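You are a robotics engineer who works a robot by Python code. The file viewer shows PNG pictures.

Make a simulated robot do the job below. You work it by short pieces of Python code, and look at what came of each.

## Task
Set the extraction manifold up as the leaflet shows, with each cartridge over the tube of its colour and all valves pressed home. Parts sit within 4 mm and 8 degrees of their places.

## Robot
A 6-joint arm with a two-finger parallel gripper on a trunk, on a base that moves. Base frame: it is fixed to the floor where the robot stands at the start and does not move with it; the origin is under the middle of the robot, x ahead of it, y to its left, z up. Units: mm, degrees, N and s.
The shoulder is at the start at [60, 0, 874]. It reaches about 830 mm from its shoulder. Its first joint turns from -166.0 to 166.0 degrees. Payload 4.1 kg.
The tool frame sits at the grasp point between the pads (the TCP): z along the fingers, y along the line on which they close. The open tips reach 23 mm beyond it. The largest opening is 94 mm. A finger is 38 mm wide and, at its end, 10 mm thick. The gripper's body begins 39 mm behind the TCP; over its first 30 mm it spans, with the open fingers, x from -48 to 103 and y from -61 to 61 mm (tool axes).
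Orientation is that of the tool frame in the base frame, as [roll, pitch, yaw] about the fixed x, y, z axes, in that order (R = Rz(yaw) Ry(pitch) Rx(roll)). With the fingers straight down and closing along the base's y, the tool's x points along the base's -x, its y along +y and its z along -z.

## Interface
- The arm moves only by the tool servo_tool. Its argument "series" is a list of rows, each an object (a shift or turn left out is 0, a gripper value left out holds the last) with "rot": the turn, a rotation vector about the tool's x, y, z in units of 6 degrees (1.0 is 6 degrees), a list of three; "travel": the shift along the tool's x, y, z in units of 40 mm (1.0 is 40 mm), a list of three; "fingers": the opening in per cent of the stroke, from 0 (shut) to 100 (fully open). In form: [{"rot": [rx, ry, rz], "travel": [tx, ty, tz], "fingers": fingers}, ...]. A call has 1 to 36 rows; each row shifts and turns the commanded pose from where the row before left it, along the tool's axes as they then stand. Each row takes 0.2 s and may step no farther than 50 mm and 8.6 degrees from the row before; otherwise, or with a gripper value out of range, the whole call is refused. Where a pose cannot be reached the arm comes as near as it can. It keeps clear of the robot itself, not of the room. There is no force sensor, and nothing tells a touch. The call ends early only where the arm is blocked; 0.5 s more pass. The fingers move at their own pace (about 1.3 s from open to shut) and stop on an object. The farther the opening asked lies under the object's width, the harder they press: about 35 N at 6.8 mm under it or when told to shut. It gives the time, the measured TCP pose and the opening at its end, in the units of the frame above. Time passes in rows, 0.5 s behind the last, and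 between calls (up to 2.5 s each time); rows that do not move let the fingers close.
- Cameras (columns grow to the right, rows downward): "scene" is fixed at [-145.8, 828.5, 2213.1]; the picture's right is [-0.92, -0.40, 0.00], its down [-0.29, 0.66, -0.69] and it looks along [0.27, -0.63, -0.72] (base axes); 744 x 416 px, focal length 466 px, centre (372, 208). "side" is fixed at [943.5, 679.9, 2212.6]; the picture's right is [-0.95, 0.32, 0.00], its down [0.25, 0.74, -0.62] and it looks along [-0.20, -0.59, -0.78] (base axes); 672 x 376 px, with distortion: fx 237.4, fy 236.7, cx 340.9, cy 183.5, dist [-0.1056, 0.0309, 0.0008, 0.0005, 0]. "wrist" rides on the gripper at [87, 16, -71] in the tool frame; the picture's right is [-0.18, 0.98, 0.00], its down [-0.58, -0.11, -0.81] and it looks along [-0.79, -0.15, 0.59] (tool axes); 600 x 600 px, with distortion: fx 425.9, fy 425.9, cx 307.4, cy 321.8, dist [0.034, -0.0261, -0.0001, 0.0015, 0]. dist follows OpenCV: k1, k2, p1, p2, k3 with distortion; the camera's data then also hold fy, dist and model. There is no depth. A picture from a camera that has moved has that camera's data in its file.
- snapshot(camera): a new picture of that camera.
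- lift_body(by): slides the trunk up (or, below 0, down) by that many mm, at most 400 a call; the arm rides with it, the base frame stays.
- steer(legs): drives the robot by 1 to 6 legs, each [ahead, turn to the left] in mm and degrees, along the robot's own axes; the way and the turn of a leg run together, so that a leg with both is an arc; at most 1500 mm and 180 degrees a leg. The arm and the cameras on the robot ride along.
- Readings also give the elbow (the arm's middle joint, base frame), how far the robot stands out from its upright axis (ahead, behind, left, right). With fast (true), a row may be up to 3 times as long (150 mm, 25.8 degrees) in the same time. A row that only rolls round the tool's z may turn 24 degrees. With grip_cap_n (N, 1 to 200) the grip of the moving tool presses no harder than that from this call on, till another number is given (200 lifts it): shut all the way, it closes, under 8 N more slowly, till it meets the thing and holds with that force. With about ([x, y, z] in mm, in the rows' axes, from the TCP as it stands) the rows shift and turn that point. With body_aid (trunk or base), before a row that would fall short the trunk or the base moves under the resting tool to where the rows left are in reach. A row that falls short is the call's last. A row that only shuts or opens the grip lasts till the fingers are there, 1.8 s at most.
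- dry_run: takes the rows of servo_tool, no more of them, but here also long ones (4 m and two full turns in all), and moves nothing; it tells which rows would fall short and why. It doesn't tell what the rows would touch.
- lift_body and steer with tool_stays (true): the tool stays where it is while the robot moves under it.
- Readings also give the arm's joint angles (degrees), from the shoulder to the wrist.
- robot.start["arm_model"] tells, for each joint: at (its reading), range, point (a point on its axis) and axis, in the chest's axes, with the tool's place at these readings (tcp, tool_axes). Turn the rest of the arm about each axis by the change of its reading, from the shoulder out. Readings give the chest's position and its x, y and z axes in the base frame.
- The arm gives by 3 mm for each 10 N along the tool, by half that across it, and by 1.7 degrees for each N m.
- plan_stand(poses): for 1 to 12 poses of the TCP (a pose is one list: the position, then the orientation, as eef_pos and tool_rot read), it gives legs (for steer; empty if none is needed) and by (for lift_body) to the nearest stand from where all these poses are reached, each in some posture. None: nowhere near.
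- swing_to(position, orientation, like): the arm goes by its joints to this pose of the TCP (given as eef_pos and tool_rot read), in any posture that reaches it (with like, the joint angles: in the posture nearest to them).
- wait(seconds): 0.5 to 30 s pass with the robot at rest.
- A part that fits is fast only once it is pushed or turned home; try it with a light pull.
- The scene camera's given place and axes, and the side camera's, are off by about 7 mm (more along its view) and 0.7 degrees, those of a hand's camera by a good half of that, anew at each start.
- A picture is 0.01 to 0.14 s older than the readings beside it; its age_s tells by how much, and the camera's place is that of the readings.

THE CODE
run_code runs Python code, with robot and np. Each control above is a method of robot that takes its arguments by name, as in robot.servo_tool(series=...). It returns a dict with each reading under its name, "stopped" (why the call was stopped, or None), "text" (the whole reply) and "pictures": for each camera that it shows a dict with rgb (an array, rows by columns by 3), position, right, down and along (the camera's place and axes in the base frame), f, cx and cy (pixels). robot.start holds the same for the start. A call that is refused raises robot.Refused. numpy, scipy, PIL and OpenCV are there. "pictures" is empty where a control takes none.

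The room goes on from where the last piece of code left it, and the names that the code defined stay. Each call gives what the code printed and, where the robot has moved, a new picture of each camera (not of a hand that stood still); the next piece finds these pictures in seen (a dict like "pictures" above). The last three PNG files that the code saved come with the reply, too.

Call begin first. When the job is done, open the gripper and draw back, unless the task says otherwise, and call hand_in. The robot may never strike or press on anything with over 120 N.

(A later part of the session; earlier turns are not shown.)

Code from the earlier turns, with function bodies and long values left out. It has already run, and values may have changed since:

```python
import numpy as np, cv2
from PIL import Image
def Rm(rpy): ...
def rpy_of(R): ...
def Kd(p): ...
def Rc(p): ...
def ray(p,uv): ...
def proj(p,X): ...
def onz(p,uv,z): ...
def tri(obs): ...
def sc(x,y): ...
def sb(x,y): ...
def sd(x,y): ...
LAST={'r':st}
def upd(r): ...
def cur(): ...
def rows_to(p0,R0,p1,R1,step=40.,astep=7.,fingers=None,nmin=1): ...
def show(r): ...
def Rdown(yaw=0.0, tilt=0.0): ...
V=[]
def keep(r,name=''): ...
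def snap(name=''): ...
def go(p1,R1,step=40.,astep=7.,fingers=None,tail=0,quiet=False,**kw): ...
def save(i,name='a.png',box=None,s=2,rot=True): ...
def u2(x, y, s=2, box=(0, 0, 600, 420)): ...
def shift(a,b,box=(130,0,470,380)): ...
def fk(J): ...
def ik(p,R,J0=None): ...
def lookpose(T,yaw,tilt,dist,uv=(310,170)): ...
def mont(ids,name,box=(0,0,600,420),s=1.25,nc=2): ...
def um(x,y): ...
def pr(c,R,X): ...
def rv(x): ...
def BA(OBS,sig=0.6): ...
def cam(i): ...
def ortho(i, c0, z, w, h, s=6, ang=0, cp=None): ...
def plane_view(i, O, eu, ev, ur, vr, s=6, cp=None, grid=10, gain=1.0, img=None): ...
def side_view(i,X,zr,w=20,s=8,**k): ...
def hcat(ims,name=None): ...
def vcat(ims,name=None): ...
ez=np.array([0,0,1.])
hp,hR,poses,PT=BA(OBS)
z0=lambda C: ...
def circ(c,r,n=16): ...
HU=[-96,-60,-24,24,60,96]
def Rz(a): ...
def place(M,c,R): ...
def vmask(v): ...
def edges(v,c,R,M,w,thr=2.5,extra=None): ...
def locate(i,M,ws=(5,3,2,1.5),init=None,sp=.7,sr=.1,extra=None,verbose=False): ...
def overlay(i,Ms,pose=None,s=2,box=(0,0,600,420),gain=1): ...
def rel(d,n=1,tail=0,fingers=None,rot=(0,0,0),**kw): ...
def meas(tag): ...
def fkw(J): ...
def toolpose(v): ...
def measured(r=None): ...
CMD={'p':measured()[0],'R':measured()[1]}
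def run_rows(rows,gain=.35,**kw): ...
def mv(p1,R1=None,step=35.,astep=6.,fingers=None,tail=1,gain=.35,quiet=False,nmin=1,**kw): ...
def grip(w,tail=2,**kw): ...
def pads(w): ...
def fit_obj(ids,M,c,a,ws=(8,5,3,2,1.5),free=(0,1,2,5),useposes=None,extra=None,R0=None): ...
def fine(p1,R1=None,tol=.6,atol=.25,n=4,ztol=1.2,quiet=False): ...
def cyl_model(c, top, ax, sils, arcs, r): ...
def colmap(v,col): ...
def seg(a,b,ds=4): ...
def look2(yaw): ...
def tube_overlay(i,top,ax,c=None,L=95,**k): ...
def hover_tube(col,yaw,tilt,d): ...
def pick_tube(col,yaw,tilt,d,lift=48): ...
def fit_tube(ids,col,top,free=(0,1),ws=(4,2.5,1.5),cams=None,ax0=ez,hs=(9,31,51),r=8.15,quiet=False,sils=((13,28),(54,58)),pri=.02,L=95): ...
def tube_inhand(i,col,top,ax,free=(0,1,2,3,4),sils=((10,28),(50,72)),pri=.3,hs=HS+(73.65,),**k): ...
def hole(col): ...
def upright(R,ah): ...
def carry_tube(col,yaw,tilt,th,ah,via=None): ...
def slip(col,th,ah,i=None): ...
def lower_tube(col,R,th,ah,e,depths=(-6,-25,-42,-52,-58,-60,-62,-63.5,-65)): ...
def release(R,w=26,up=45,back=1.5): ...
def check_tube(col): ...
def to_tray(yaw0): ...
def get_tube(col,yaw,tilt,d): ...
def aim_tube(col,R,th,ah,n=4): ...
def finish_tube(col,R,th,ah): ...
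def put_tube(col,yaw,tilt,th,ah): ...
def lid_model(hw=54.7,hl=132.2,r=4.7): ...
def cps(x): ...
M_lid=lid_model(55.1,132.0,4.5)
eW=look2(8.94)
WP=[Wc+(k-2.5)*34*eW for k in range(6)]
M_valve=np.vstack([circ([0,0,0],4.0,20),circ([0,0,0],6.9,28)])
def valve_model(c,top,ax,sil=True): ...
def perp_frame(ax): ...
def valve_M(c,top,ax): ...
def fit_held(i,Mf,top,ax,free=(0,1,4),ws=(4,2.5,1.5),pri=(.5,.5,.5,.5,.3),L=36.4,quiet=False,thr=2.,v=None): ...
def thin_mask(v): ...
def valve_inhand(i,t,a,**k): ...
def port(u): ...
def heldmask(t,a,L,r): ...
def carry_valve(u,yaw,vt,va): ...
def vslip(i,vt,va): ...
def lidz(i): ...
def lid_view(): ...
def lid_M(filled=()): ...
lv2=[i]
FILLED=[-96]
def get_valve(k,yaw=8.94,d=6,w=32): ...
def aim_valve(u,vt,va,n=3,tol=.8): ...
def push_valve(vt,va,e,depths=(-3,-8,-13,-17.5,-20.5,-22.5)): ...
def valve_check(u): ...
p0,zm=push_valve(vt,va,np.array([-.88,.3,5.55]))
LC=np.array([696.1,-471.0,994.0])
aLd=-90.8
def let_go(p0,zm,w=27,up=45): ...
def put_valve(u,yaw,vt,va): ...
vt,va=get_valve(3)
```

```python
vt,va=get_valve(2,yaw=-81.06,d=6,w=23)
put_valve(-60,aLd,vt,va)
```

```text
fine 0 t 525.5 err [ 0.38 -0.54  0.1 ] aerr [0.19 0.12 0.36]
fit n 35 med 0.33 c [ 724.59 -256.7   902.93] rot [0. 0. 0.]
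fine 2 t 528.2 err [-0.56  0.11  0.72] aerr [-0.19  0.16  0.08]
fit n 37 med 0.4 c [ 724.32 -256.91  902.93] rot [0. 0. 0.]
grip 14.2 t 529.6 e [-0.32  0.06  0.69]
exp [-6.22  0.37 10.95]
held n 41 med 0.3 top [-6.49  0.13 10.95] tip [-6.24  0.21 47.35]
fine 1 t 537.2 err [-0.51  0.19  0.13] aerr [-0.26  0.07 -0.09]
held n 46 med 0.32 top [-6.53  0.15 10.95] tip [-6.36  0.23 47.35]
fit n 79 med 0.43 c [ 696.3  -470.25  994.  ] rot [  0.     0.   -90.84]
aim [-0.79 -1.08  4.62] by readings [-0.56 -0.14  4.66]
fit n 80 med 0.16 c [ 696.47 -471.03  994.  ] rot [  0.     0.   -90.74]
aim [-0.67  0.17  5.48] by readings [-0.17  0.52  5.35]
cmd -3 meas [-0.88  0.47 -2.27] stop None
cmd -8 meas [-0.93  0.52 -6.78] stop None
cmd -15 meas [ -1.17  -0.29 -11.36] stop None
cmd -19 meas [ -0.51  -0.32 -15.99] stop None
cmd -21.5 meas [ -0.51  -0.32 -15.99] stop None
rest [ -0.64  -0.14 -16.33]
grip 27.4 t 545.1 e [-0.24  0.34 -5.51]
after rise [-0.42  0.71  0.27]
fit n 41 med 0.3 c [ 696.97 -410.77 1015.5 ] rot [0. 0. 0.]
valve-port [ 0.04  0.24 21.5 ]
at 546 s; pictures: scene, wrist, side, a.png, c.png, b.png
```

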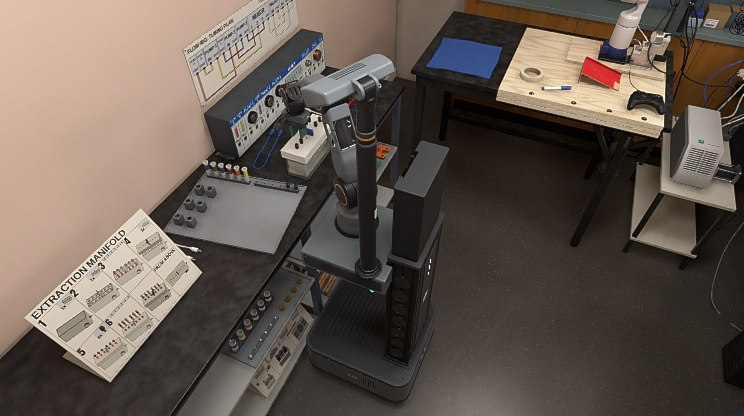

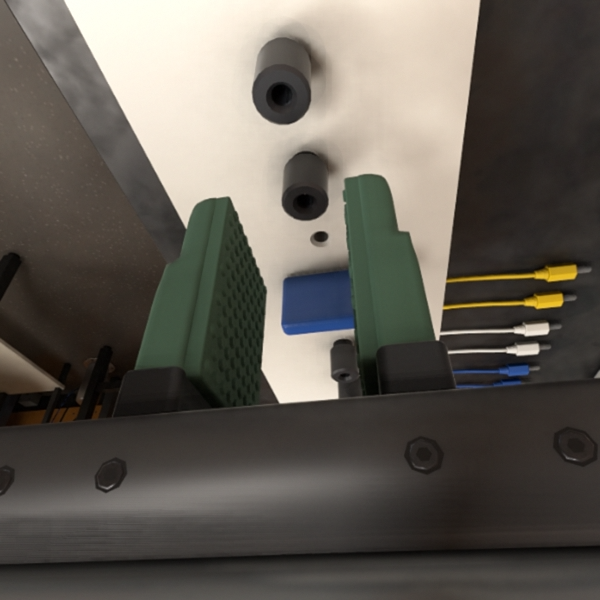

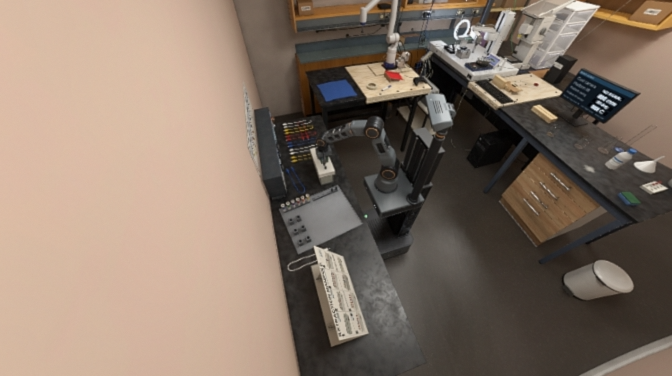

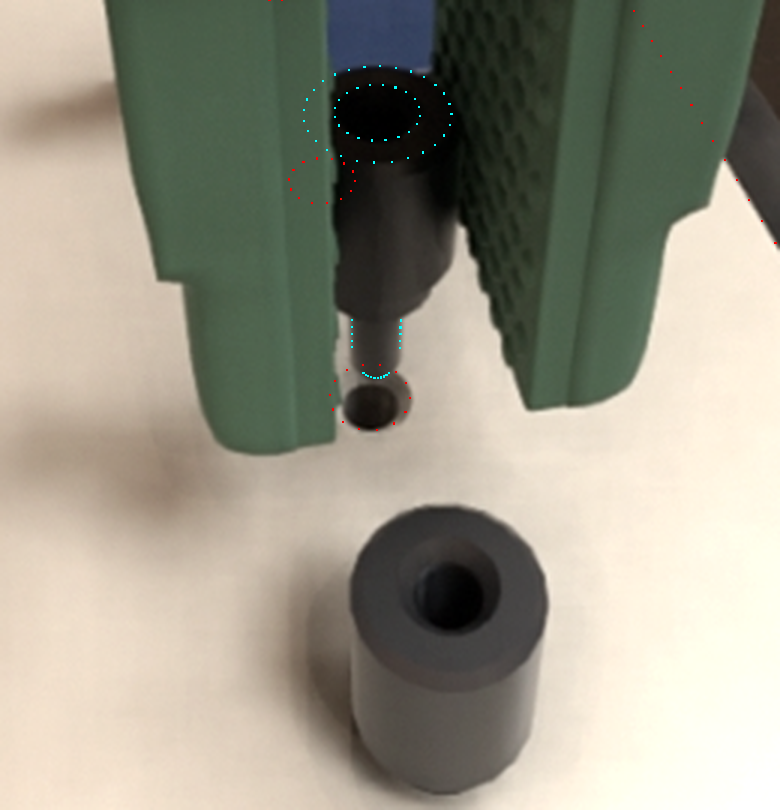

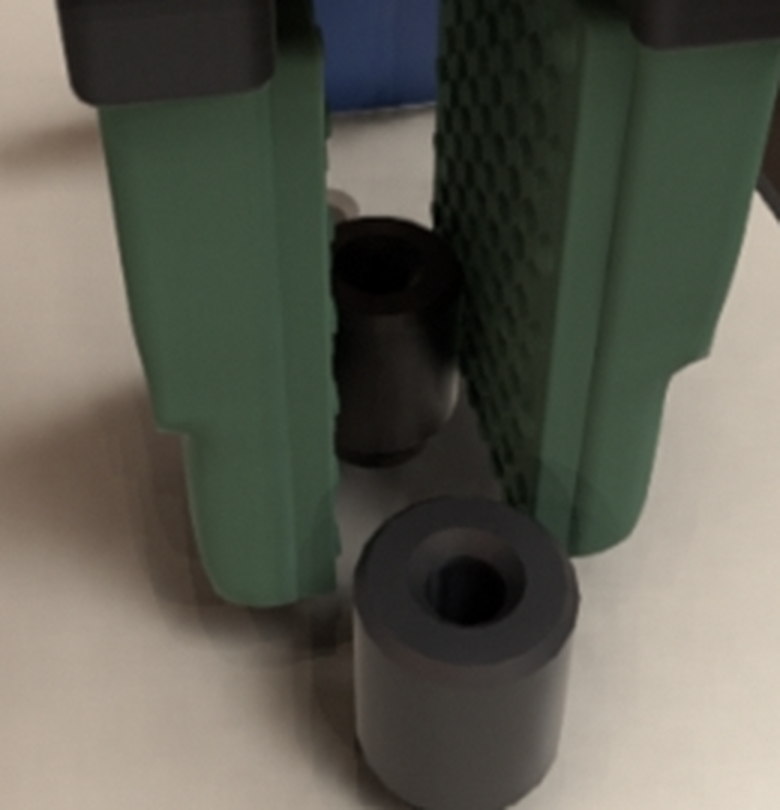

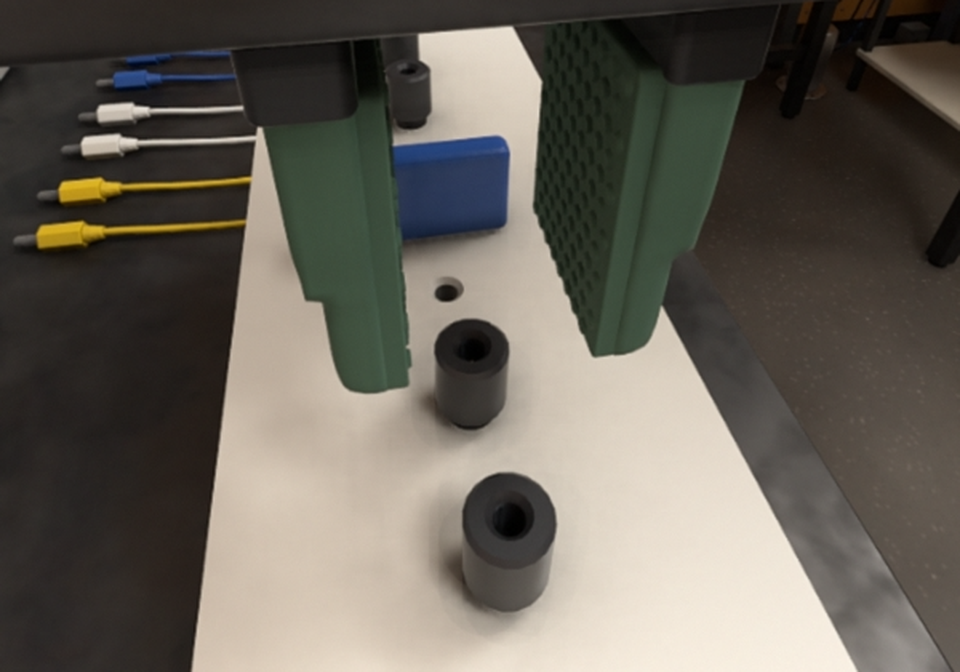

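```python
vt,va=get_valve(1,yaw=-81.06,d=6.5,w=23)
put_valve(-24,aLd,vt,va)
Image.open('c.png').save('d.png')
vt,va=get_valve(0,yaw=-81.06,d=6.5,w=26)
mv(np.r_[CMD['p'][:2],1100],step=28,tail=0,quiet=True,gain=0)
mv([690,-400,1100],Rdown(0,0),tail=0,quiet=True,gain=0)
put_valve(24,aLd+180,vt,va)
hcat([Image.open('d.png'),Image.open('c.png')],'c.png')
```

```text
fine 1 t 551.1 err [ 0.49 -0.05  0.54] aerr [0.06 0.19 0.17]
fit n 38 med 0.3 c [ 690.86 -261.75  902.93] rot [0. 0. 0.]
fine 1 t 552.9 err [0.18 0.39 0.52] aerr [-0.32 -0.02  0.1 ]
fit n 41 med 0.26 c [ 691.19 -261.88  902.93] rot [0. 0. 0.]
grip 14.5 t 554.2 e [0.18 0.39 0.49]
exp [-7.   -0.25 10.52]
held n 43 med 0.31 top [-6.87  0.05 10.52] tip [-6.74  0.08 46.92]
fine 2 t 563.2 err [-0.28  0.71 -0.58] aerr [ 0.16 -0.17 -0.  ]
held n 45 med 0.22 top [-6.89  0.18 10.52] tip [-6.47  0.21 46.92]
fit n 79 med 0.52 c [ 696.39 -470.13  994.  ] rot [  0.     0.   -90.76]
aim [-0.4   0.23  4.  ] by readings [-0.01  1.12  3.9 ]
cmd -3 meas [ 0.92  0.87 -4.28] stop None
cmd -8 meas [ 0.53  0.61 -6.98] stop None
cmd -15 meas [  0.71  -0.17 -11.97] stop None
cmd -19 meas [  0.09  -0.09 -15.89] stop None
cmd -21.5 meas [  0.48  -0.09 -16.12] stop None
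rest [  0.17  -0.12 -16.48]
grip 27.3 t 570.2 e [-0.34 -0.05 -5.05]
after rise [0.33 1.28 0.  ]
fit n 42 med 0.24 c [ 696.7  -446.87 1015.5 ] rot [0. 0. 0.]
valve-port [ 0.26  0.14 21.5 ]
fine 1 t 576.7 err [0.12 0.76 0.6 ] aerr [-0.13  0.06  0.03]
fit n 37 med 0.23 c [ 657.44 -266.95  902.93] rot [0. 0. 0.]
fine 2 t 578.9 err [-0.36 -0.08 -0.44] aerr [-0.08  0.13  0.03]
fit n 44 med 0.28 c [ 657.21 -267.44  902.93] rot [0. 0. 0.]
grip 14.3 t 580.3 e [ 0.28  0.   -0.05]
exp [-6.35  0.07 10.04]
held n 45 med 0.33 top [-7.1   0.23 10.04] tip [-7.05 -0.04 46.44]
fine 2 t 593.4 err [-0.12  0.3   0.67] aerr [0.18 0.06 0.2 ]
held n 54 med 0.32 top [-7.07  0.22 10.04] tip [-7.09 -0.05 46.44]
fit n 80 med 0.23 c [ 695.58 -472.07  994.  ] rot [  0.     0.   -90.73]
aim [-0.15  1.62  5.4 ] by readings [-0.18  0.48  5.19]
fit n 79 med 0.26 c [ 696.2  -471.92  994.  ] rot [  0.     0.   -90.76]
aim [0.11 0.7  5.3 ] by readings [ 0.33 -0.44  5.02]
cmd -3 meas [-0.81  0.07 -2.69] stop None
cmd -8 meas [-0.08  0.46 -6.13] stop None
cmd -15 meas [  0.74   0.45 -11.29] stop None
cmd -19 meas [  0.61   0.43 -16.03] stop None
cmd -21.5 meas [  0.45   0.59 -16.4 ] stop None
rest [  0.06   0.32 -16.16]
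grip 27.5 t 601.1 e [-0.62 -0.69 -4.26]
after rise [ 0.49 -0.52 -4.82]
fit n 49 med 0.15 c [ 695.87 -496.45 1015.5 ] rot [0. 0. 0.]
valve-port [ 0.1  -1.46 21.5 ]
at 603 s; pictures: scene, wrist, side, a.png, b.png, c.png
```

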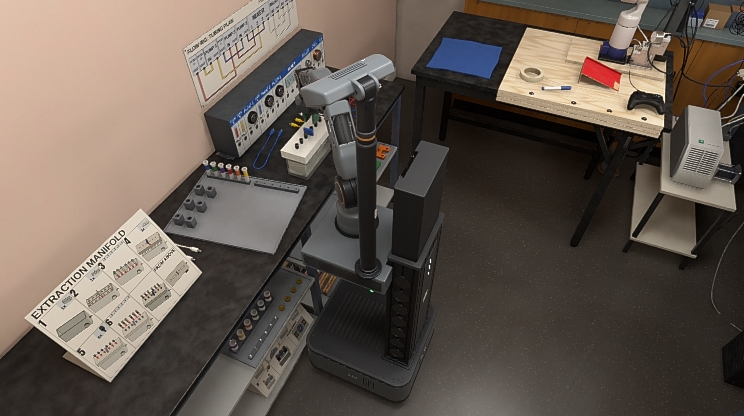

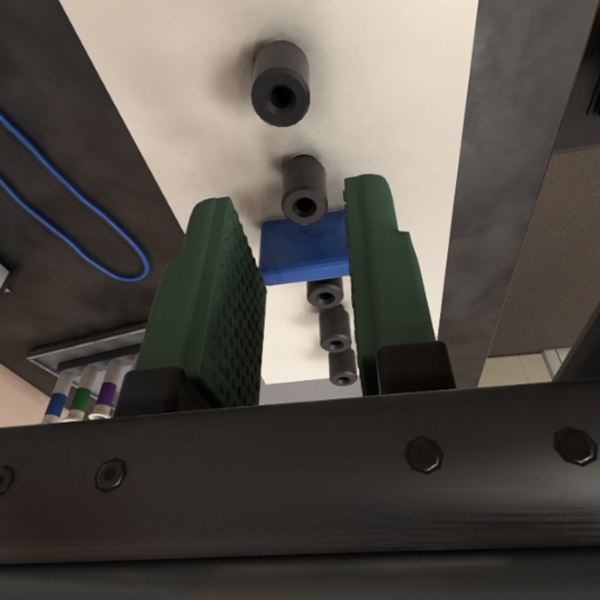

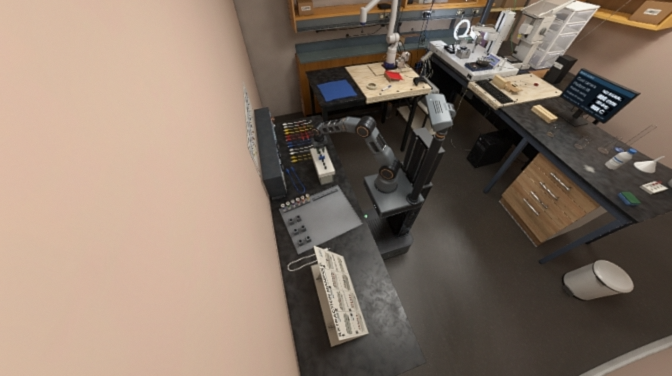

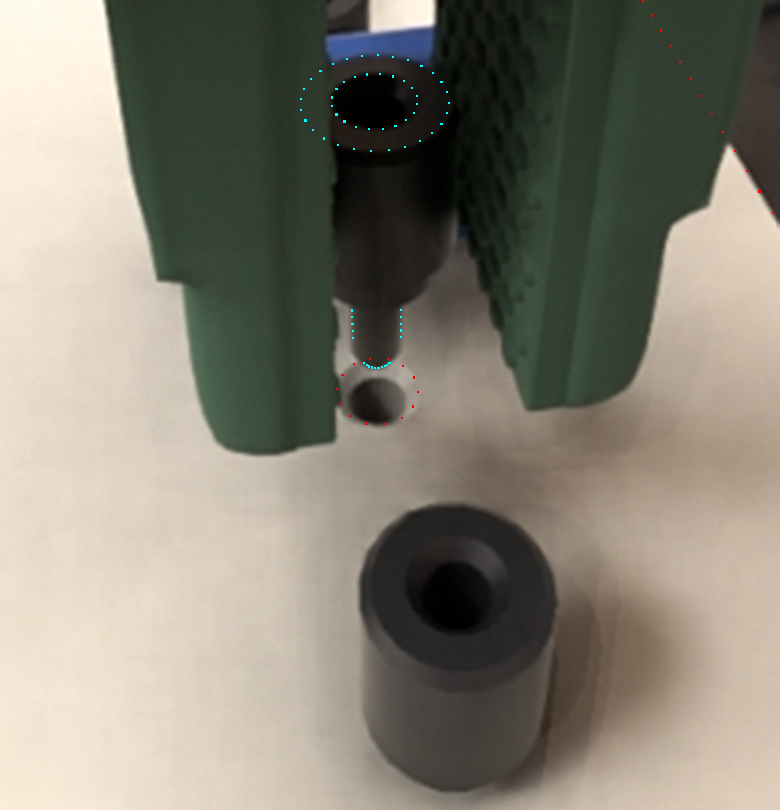

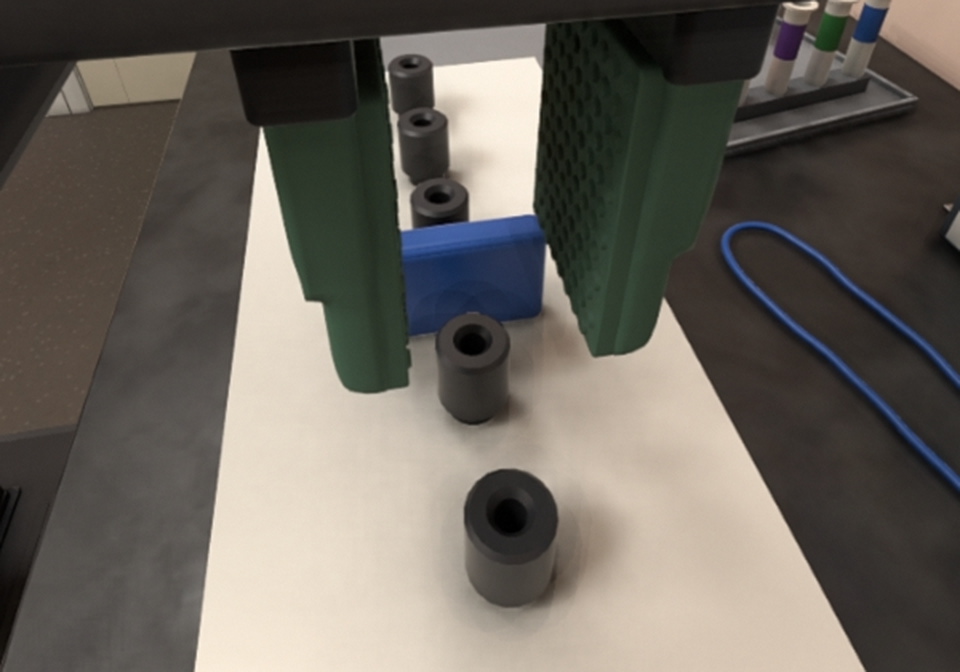

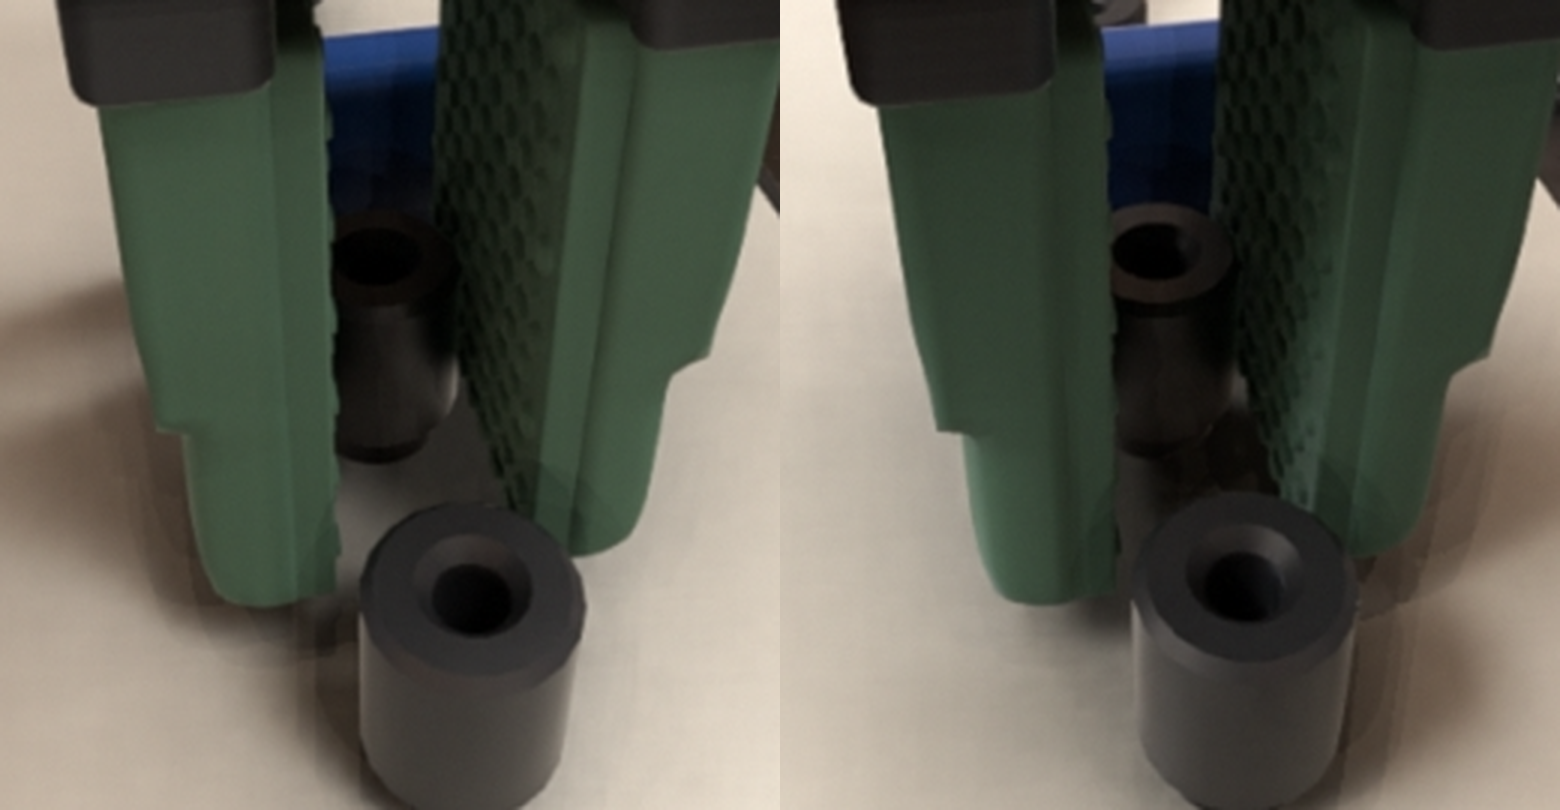

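```python
mv(np.r_[CMD['p'][:2],1110],step=25,tail=0,quiet=True,gain=0)
vv=[]
p,R=lookpose(LC+[0,0,15],0,-10,280); mv(p,R,fingers=100,tail=3); vv.append(snap('valves'))
p,R=lookpose(LC+[0,0,10],0,18,240,(310,215)); print(p,ik(p,R)); mv(p,R,tail=3); vv.append(snap('valves low'))
M0=M_lid[84:]
for i in vv:
    c,R=fit_obj([i],M0,LC,aLd,free=(0,1,2,5),ws=(4,2,1.5))
    for u in HU: 
        import io,contextlib
        with contextlib.redirect_stdout(io.StringIO()): t,_=fit_obj([i],M_valve,c+R@np.array([u,0,21.5]),0,free=(1,2),ws=(3,2,1.5))
        print(u,R.T@(t-c))
save(vv[1],'a.png',box=(80,100,540,330),s=3.2)
plane_view(vv[1],c,R[:,0],ez,(-120,120),(-15,40),6.5,grid=10).save('b.png')
```

```text
t 607.1 at [ 657.67 -460.8  1176.37] err [-0.38 -0.51 -2.16] aerr [ 0.09 -0.08 -0.16] grip 93.9 trunk 47.0
[ 601.13 -460.79 1092.29] (array([ 54.9,   6.1,   0. , 117.9,  20.3,  47.6, -68.6]), 0.0)
t 608.8 at [ 602.24 -460.92 1090.98] err [ 1.11 -0.12 -1.3 ] aerr [-0.15  0.04 -0.03] grip 93.9 trunk 47.0
fit n 178 med 0.15 c [ 695.59 -471.33  994.31] rot [  0.     0.   -90.72]
-96 [-96.    -0.    22.73]
-60 [-60.62  -0.01  21.97]
-24 [-24.27  -0.    22.15]
24 [24.06  0.   22.11]
60 [59.48 -0.01 22.19]
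96 [95.59 -0.01 22.11]
fit n 143 med 0.12 c [ 695.67 -471.39  993.89] rot [  0.     0.   -90.64]
-96 [-96.    0.   21.5]
-60 [-60.33  -0.    21.9 ]
-24 [-24.07  -0.    21.86]
24 [24.18  0.   21.9 ]
60 [59.77 -0.   21.9 ]
96 [94.87 -0.01 20.87]
at 609 s; pictures: scene, wrist, side, a.png, b.png
```

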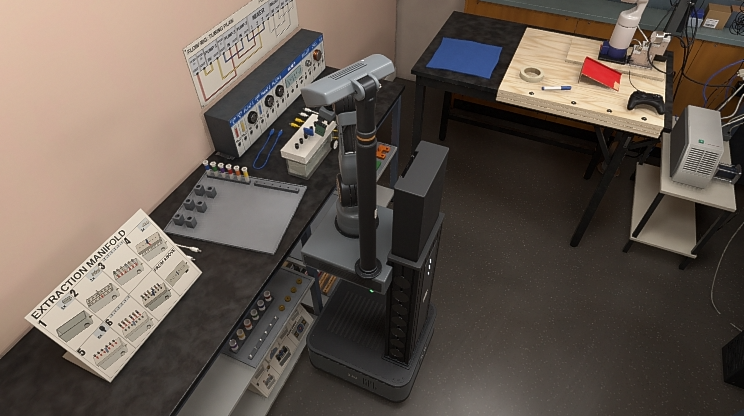

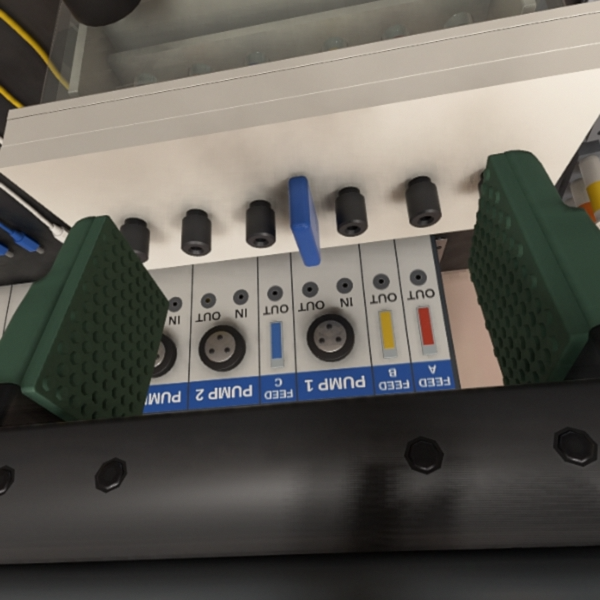

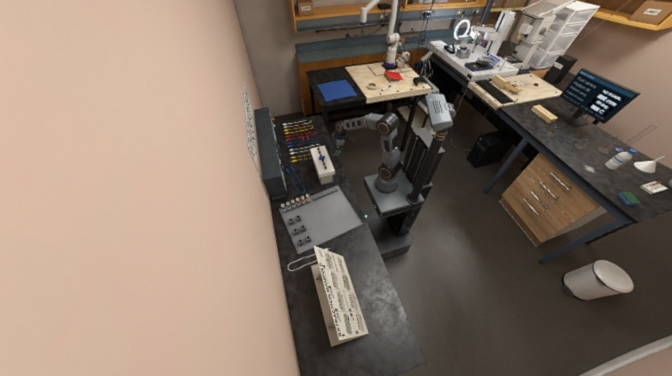

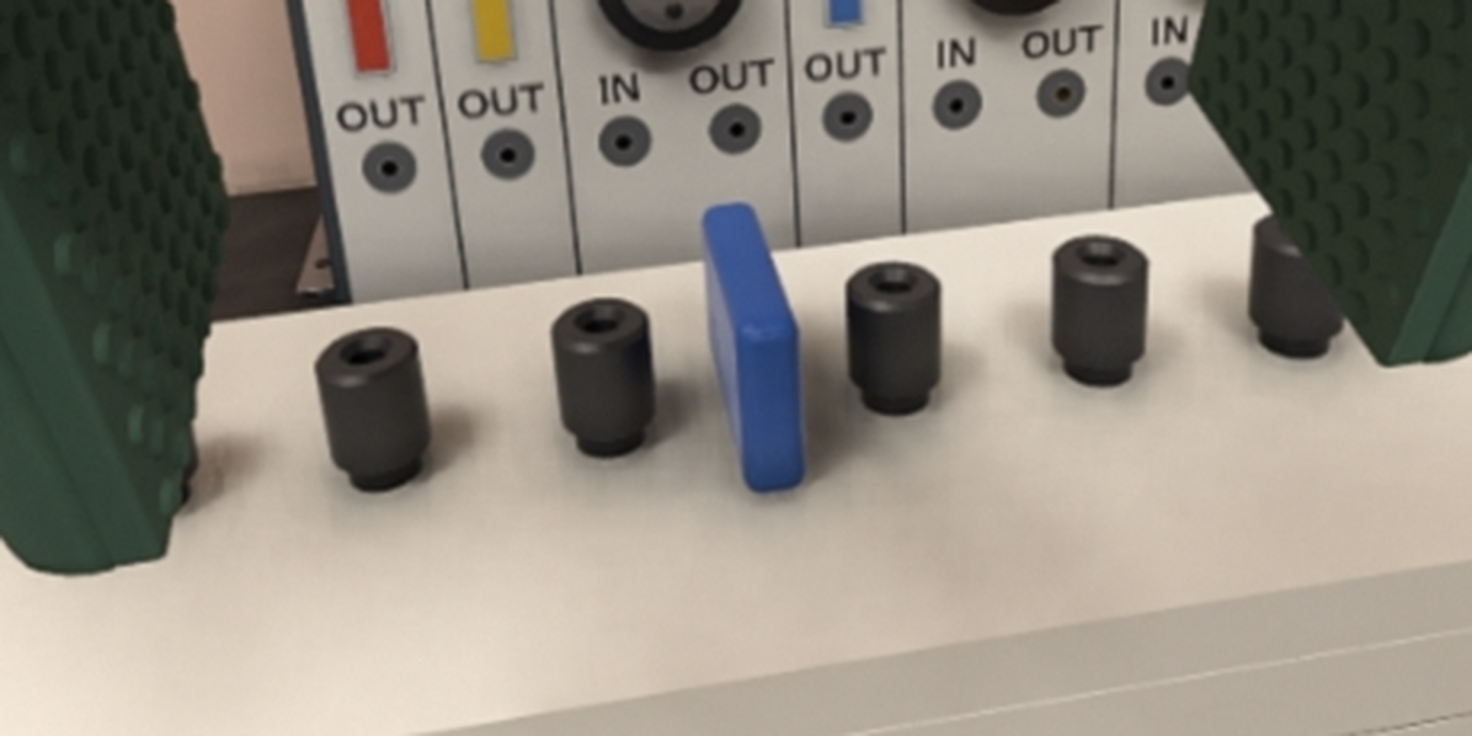

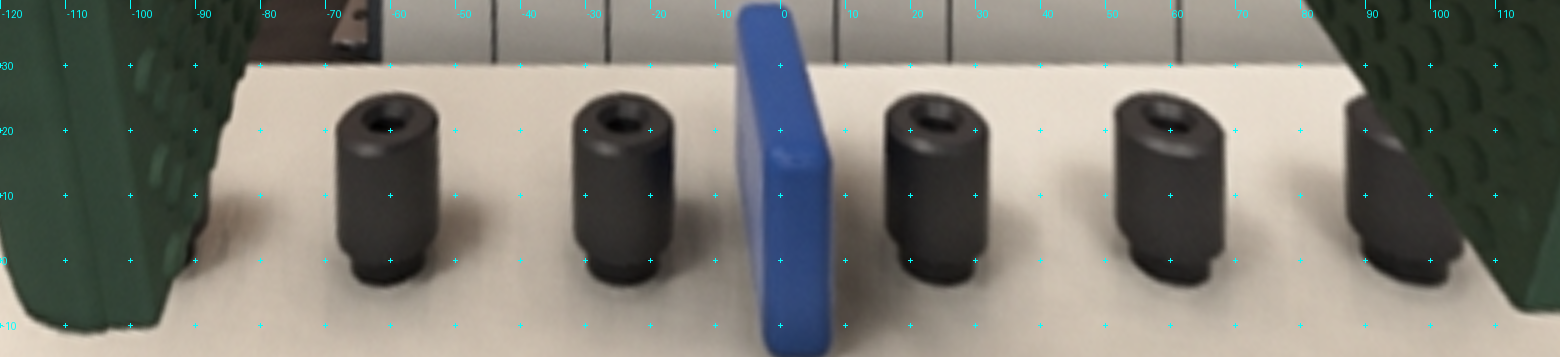

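```python
p,R=lookpose(LC+[0,70,10],0,18,240,(310,215)); print(p,ik(p,R)); mv(p,R,tail=3); i=snap('valves low 2')
c,R=fit_obj([i],M0,LC,aLd,free=(0,1,2,5),ws=(4,2,1.5))
for u in HU[:3]:
    with contextlib.redirect_stdout(io.StringIO()): t,_=fit_obj([i],M_valve,c+R@np.array([u,0,21.8]),0,free=(1,2),ws=(3,2,1.5))
    print(u,R.T@(t-c))
plane_view(i,c,R[:,0],ez,(-135,40),(-15,40),8,grid=10).save('b.png')
LC=np.array([695.8,-471.35,994.0]); aLd=-90.73; LR=Rz(aLd)
mv([760,-330,1120],Rdown(0,5),tail=0,quiet=True,gain=0)
cv_=[]
for a in [([950,-222,915],-65,5,230),([975,-218,915],-25,10,230),([930,-225,915],65,5,230)]:
    p,R=lookpose(*a); print(p,ik(p,R)); 
    if a[1]>0: mv([880,-230,1080],Rdown(20,5),tail=0,quiet=True,gain=0)
    mv(p,R,tail=3); cv_.append(snap('carts'))
mont(cv_,'a.png')
```

```text
[ 601.13 -390.79 1092.29] (array([ 47.7,  -3.4,   0. , 128.8,  19.5,  44.2, -61.6]), 0.0)
t 610.1 at [ 601.6  -391.43 1093.01] err [ 0.47 -0.63  0.73] aerr [-0.13  0.09 -0.05] grip 93.9 trunk 47.0
fit n 133 med 0.15 c [ 696.17 -471.37  993.17] rot [  0.     0.   -90.73]
-96 [-95.74   0.    22.56]
-60 [-60.1   -0.    22.04]
-24 [-23.69   0.    21.97]
[ 934.4  -174.67 1030.09] (array([-0.6, 49. ,  0. , 61.3, -4.9, 67.6, 66.2]), 0.0)
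t 614.4 at [ 932.65 -173.59 1030.07] err [-1.75  1.08 -0.01] aerr [ 0.25 -0.06 -0.19] grip 93.9 trunk 47.0
[ 923.7  -187.61 1025.33] (array([ 0.9, 42.7,  0. , 73.7, -4.8, 54.5, 25.5]), 0.0)
t 616.5 at [ 922.87 -187.81 1026.06] err [-0.84 -0.2   0.72] aerr [0.06 0.04 0.28] grip 93.9 trunk 47.0
[ 903.77 -267.38 1030.09] (array([ 11.7,  45.3,   0. ,  67.9,   5.3,  65.8, -79.9]), 0.0)
t 620.8 at [ 905.51 -267.64 1029.66] err [ 1.74 -0.26 -0.42] aerr [ 0.03  0.26 -0.22] grip 93.9 trunk 47.0
at 621 s; pictures: scene, wrist, side, b.png, a.png
```

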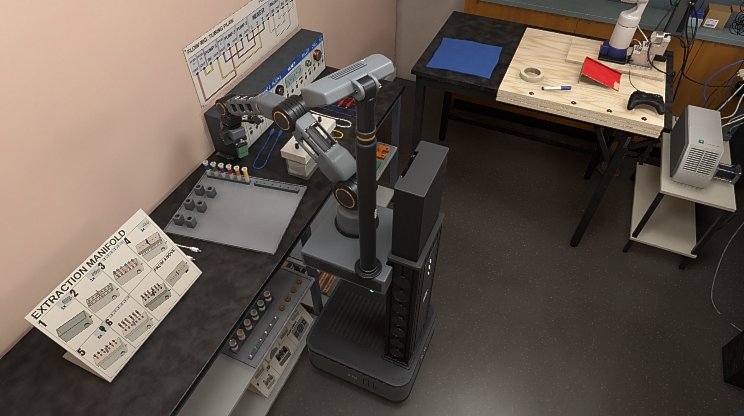

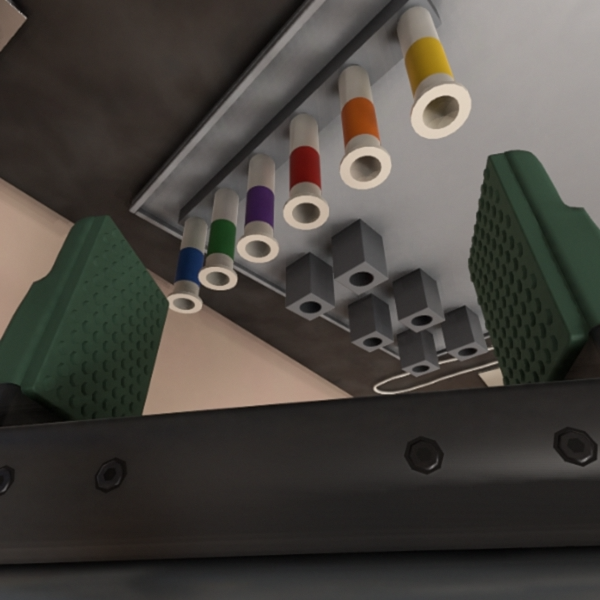

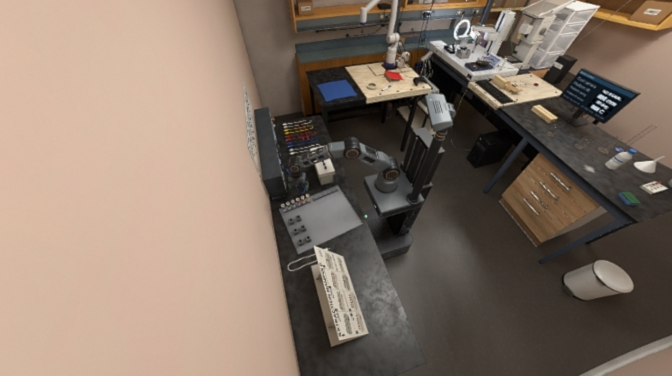

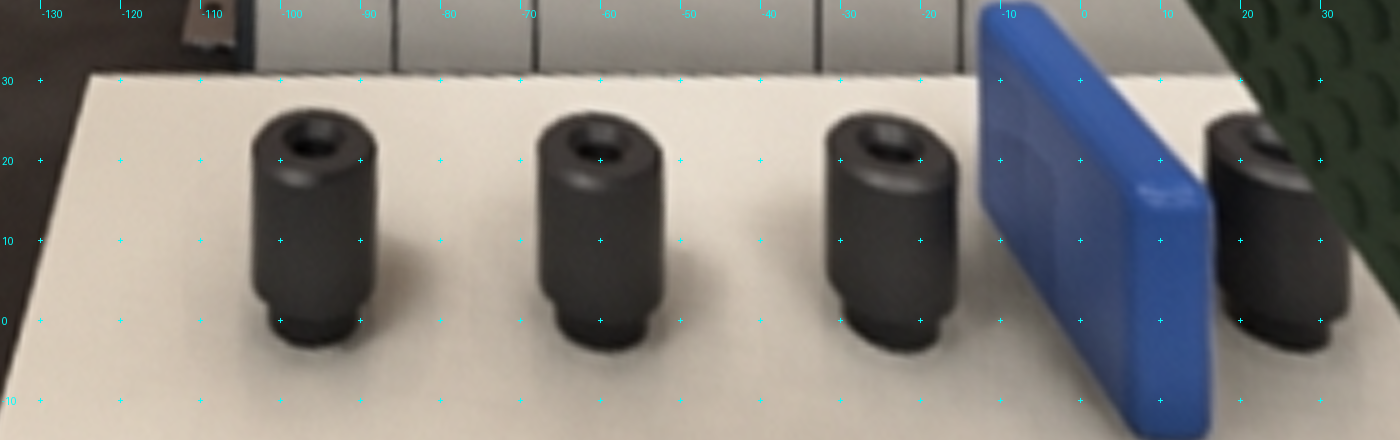

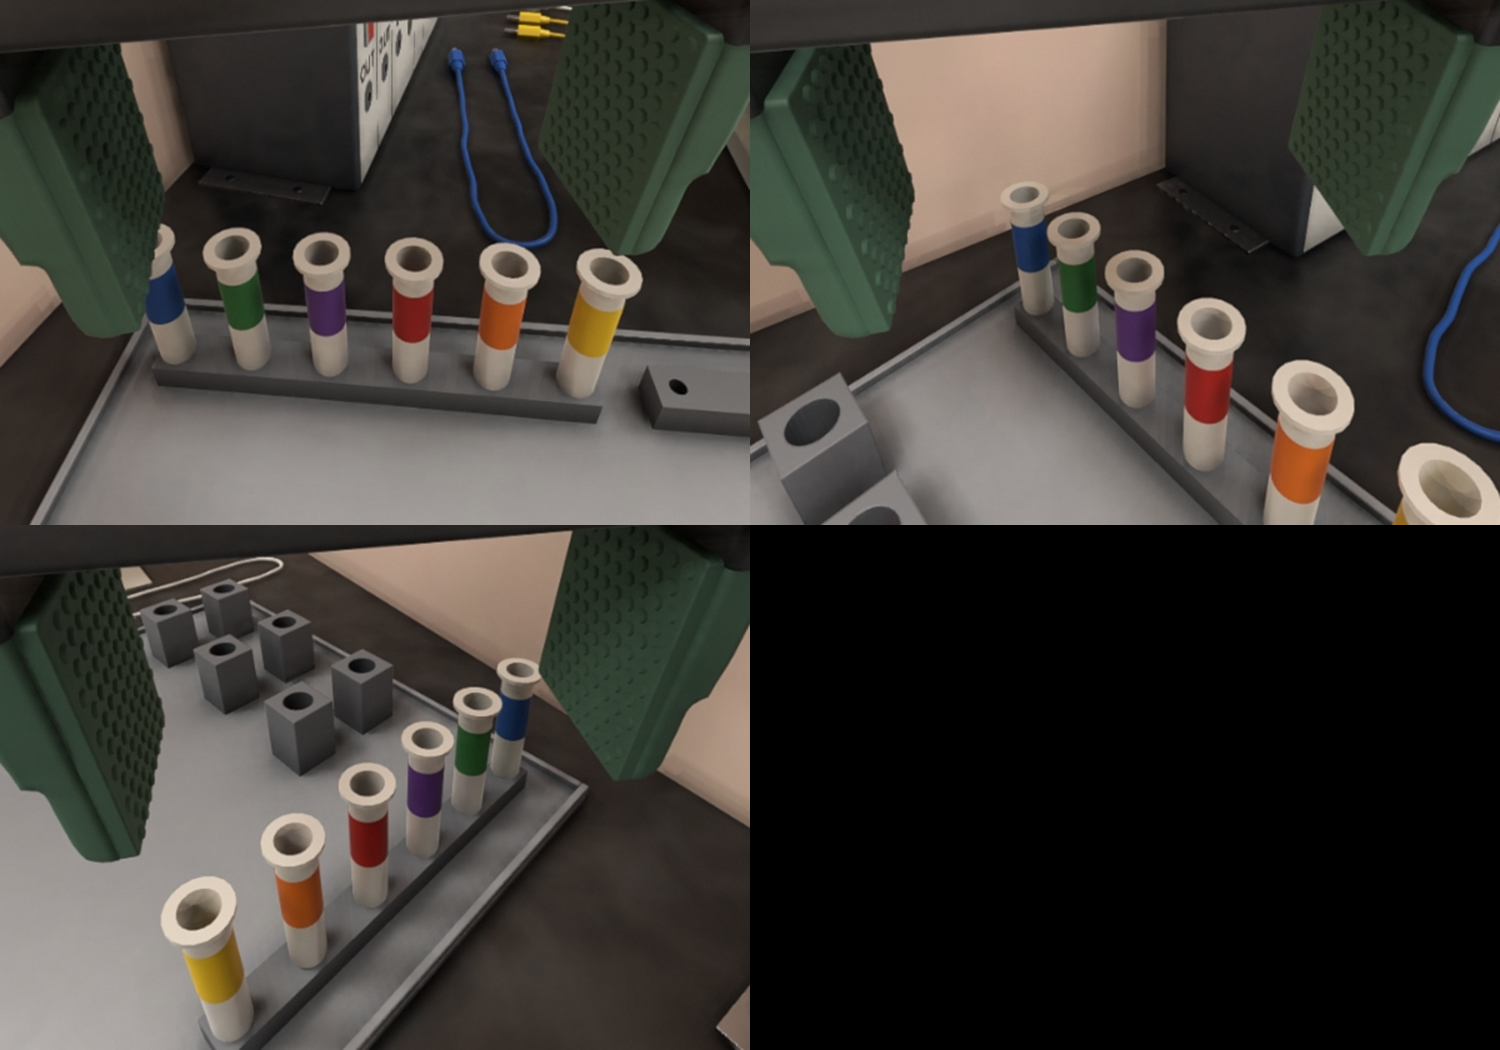

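```python
mv([820,-300,1100],Rdown(0,0),fingers=0,tail=0,quiet=True,gain=0)
P1=port(-96); Rv=Rdown(aLd,0)
mv([P1[0],P1[1],1090],Rv,tail=1); mv([P1[0],P1[1],1045],Rv,step=15,tail=1); fine([P1[0],P1[1],1045],Rv,n=2,tol=.9,atol=.4)
for z in (1040,1037.5,1035,1032,1030):
    mv([P1[0],P1[1],z],Rv,step=3,tail=2,gain=0)
mv([P1[0],P1[1],1075],Rv,step=8,tail=2)
mv([P1[0]-30,P1[1],1110],Rdown(-40,5),fingers=100,tail=0,quiet=True,gain=0)
p,R=lookpose(LC+[0,70,10],0,18,240,(310,215)); mv(p,R,tail=3); i=snap('valves low 3')
c,R=fit_obj([i],M0,LC,aLd,free=(0,1,2,5),ws=(4,2,1.5))
for u in HU[:3]:
    with contextlib.redirect_stdout(io.StringIO()): t,_=fit_obj([i],M_valve,c+R@np.array([u,0,21.8]),0,free=(1,2),ws=(3,2,1.5))
    print(u,R.T@(t-c))
plane_view(i,c,R[:,0],ez,(-135,40),(-15,40),8,grid=10).save('b.png')
```

```text
t 627.3 at [ 696.06 -375.26 1091.04] err [-0.96  0.1   1.04] aerr [ 0.02 -0.12 -0.01] grip 0.1 trunk 47.0
t 628.5 at [ 696.48 -376.21 1044.53] err [-0.55 -0.85 -0.47] aerr [0.01 0.   0.13] grip 0.1 trunk 47.0
fine 1 t 629.0 err [0.52 0.08 1.07] aerr [-0.06 -0.09  0.13]
t 629.8 at [ 697.45 -375.03 1040.55] err [0.42 0.33 0.55] aerr [ 0.01 -0.03  0.06] grip 0.1 trunk 47.0
t 630.5 at [ 697.19 -375.22 1039.06] err [0.17 0.14 1.56] aerr [ 0.01 -0.03  0.06] grip 0.1 trunk 47.0
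t 631.2 at [ 697.34 -375.33 1038.91] err [0.32 0.03 3.91] aerr [-0.03 -0.09  0.06] grip 0.1 trunk 47.0
t 631.9 at [ 698.21 -374.65 1038.96] err [1.19 0.71 6.96] aerr [-0.11 -0.06  0.03] grip 0.1 trunk 47.0
t 633.2 at [ 698.15 -375.32 1038.24] err [1.12 0.04 8.24] aerr [-0.15 -0.54  0.21] grip 0.1 trunk 47.0
t 634.9 at [ 695.01 -375.35 1061.15] err [ -2.02   0.01 -13.85] aerr [ 0.2   0.48 -0.3 ] grip 0.1 trunk 47.0
t 639.2 at [ 601.06 -391.26 1093.13] err [ 0.23 -0.11  0.84] aerr [-0.09 -0.1  -0.01] grip 94.0 trunk 47.0
fit n 132 med 0.15 c [ 696.09 -471.21  993.41] rot [  0.     0.   -90.76]
-96 [-95.75   0.    21.88]
-60 [-60.17  -0.    21.94]
-24 [-23.84   0.    21.92]
at 639 s; pictures: scene, wrist, side, b.png
```

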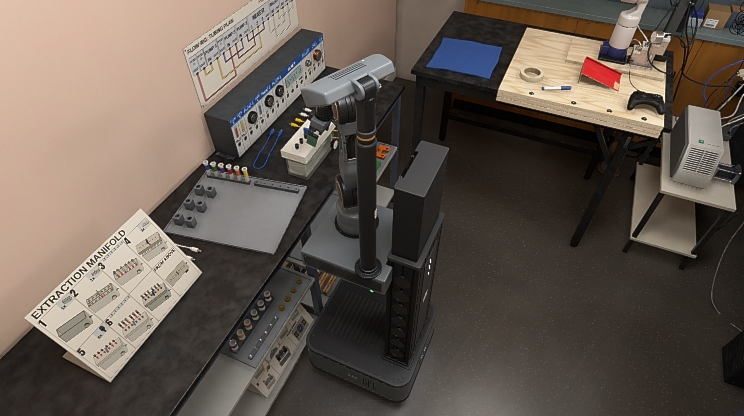

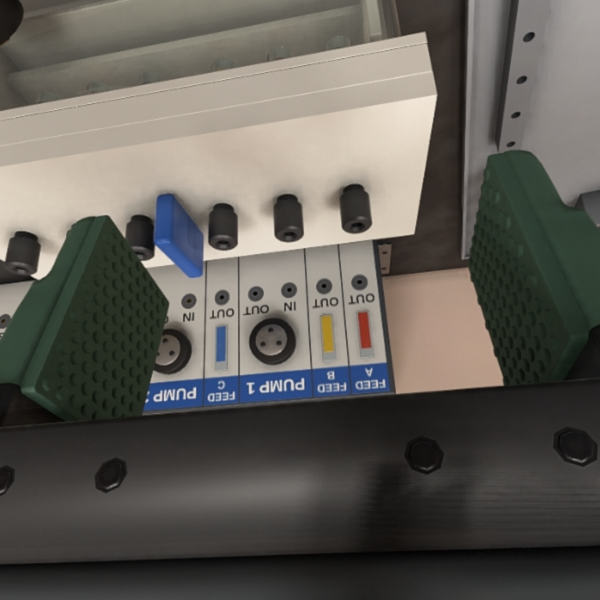

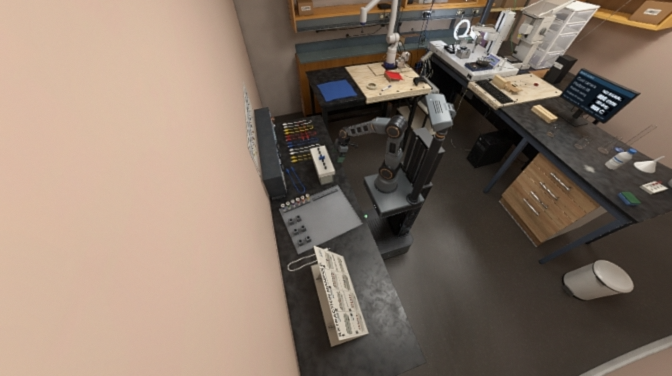

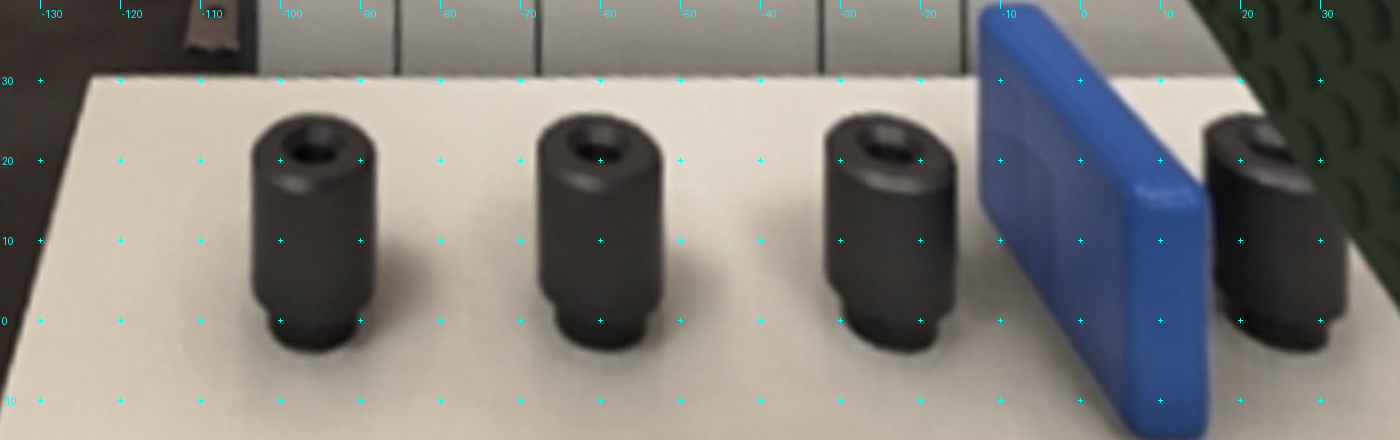

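```python
M_fl=np.vstack([circ([0,0,0],6.3,24),circ([0,0,0],10.5,36)])
C0=np.mean([PT['C%d'%k] for k in range(5)],0); CP={}
for k,col in enumerate('yorpgb'):
    g=C0+(k-2)*34*eW; ids=cv_+[16,19,74]
    c,_=fit_obj(ids,M_fl[:24],g,0,free=(0,1,2),ws=(4,2,1.5),useposes=poses); CP[col]=c; print(col,c-g)
for col in 'yorpgb':
    fit_tube(cv_+[16,19],col,np.r_[CP[col][:2],944.8],free=(0,1,3,4,5,6,9),hs=(8,36),r=7.6,sils=((20,34),),L=78)
hcat([side_view(cv_[0],CP[col],(860,960),w=15,s=10,grid=5) for col in 'rp']+[side_view(30,CP['r'],(860,960),w=15,s=10,grid=5),side_view(cv_[2],CP['o'],(860,960),w=15,s=10,grid=5)],'a.png')
```

```text
fit n 80 med 0.2 c [ 864.32 -235.45  944.33] rot [0. 0. 0.]
y [-0.15 -0.16 -0.43]
fit n 117 med 0.24 c [ 897.98 -230.17  944.37] rot [0. 0. 0.]
o [-0.07 -0.16 -0.4 ]
fit n 145 med 0.27 c [ 931.65 -224.91  944.39] rot [0. 0. 0.]
r [ 0.   -0.18 -0.38]
fit n 147 med 0.31 c [ 965.32 -219.61  944.4 ] rot [0. 0. 0.]
p [ 0.1  -0.16 -0.36]
fit n 147 med 0.34 c [ 999.08 -214.33  944.4 ] rot [0. 0. 0.]
g [ 0.26 -0.16 -0.36]
fit n 106 med 0.29 c [1032.66 -208.96  944.3 ] rot [0. 0. 0.]
b [ 0.26 -0.08 -0.46]
y n 227 med 0.16 top [ 864.32 -235.55  944.8 ] bottom [ 864.35 -235.44  866.8 ] h [12.55 38.15]
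o n 260 med 0.25 top [ 898.03 -230.28  944.8 ] bottom [ 897.88 -230.14  866.8 ] h [12.52 38.14]
r n 264 med 0.29 top [ 931.8  -225.04  944.8 ] bottom [ 931.34 -224.52  866.8 ] h [12.69 38.14]
p n 258 med 0.28 top [ 965.23 -219.64  944.8 ] bottom [ 965.46 -219.24  866.8 ] h [12.78 38.32]
g n 244 med 0.24 top [ 999.07 -214.39  944.8 ] bottom [ 999.07 -213.89  866.8 ] h [12.93 38.31]
b n 250 med 0.24 top [1032.82 -209.02  944.8 ] bottom [1032.49 -208.76  866.8 ] h [12.88 38.25]
at 639 s; pictures: a.png
```

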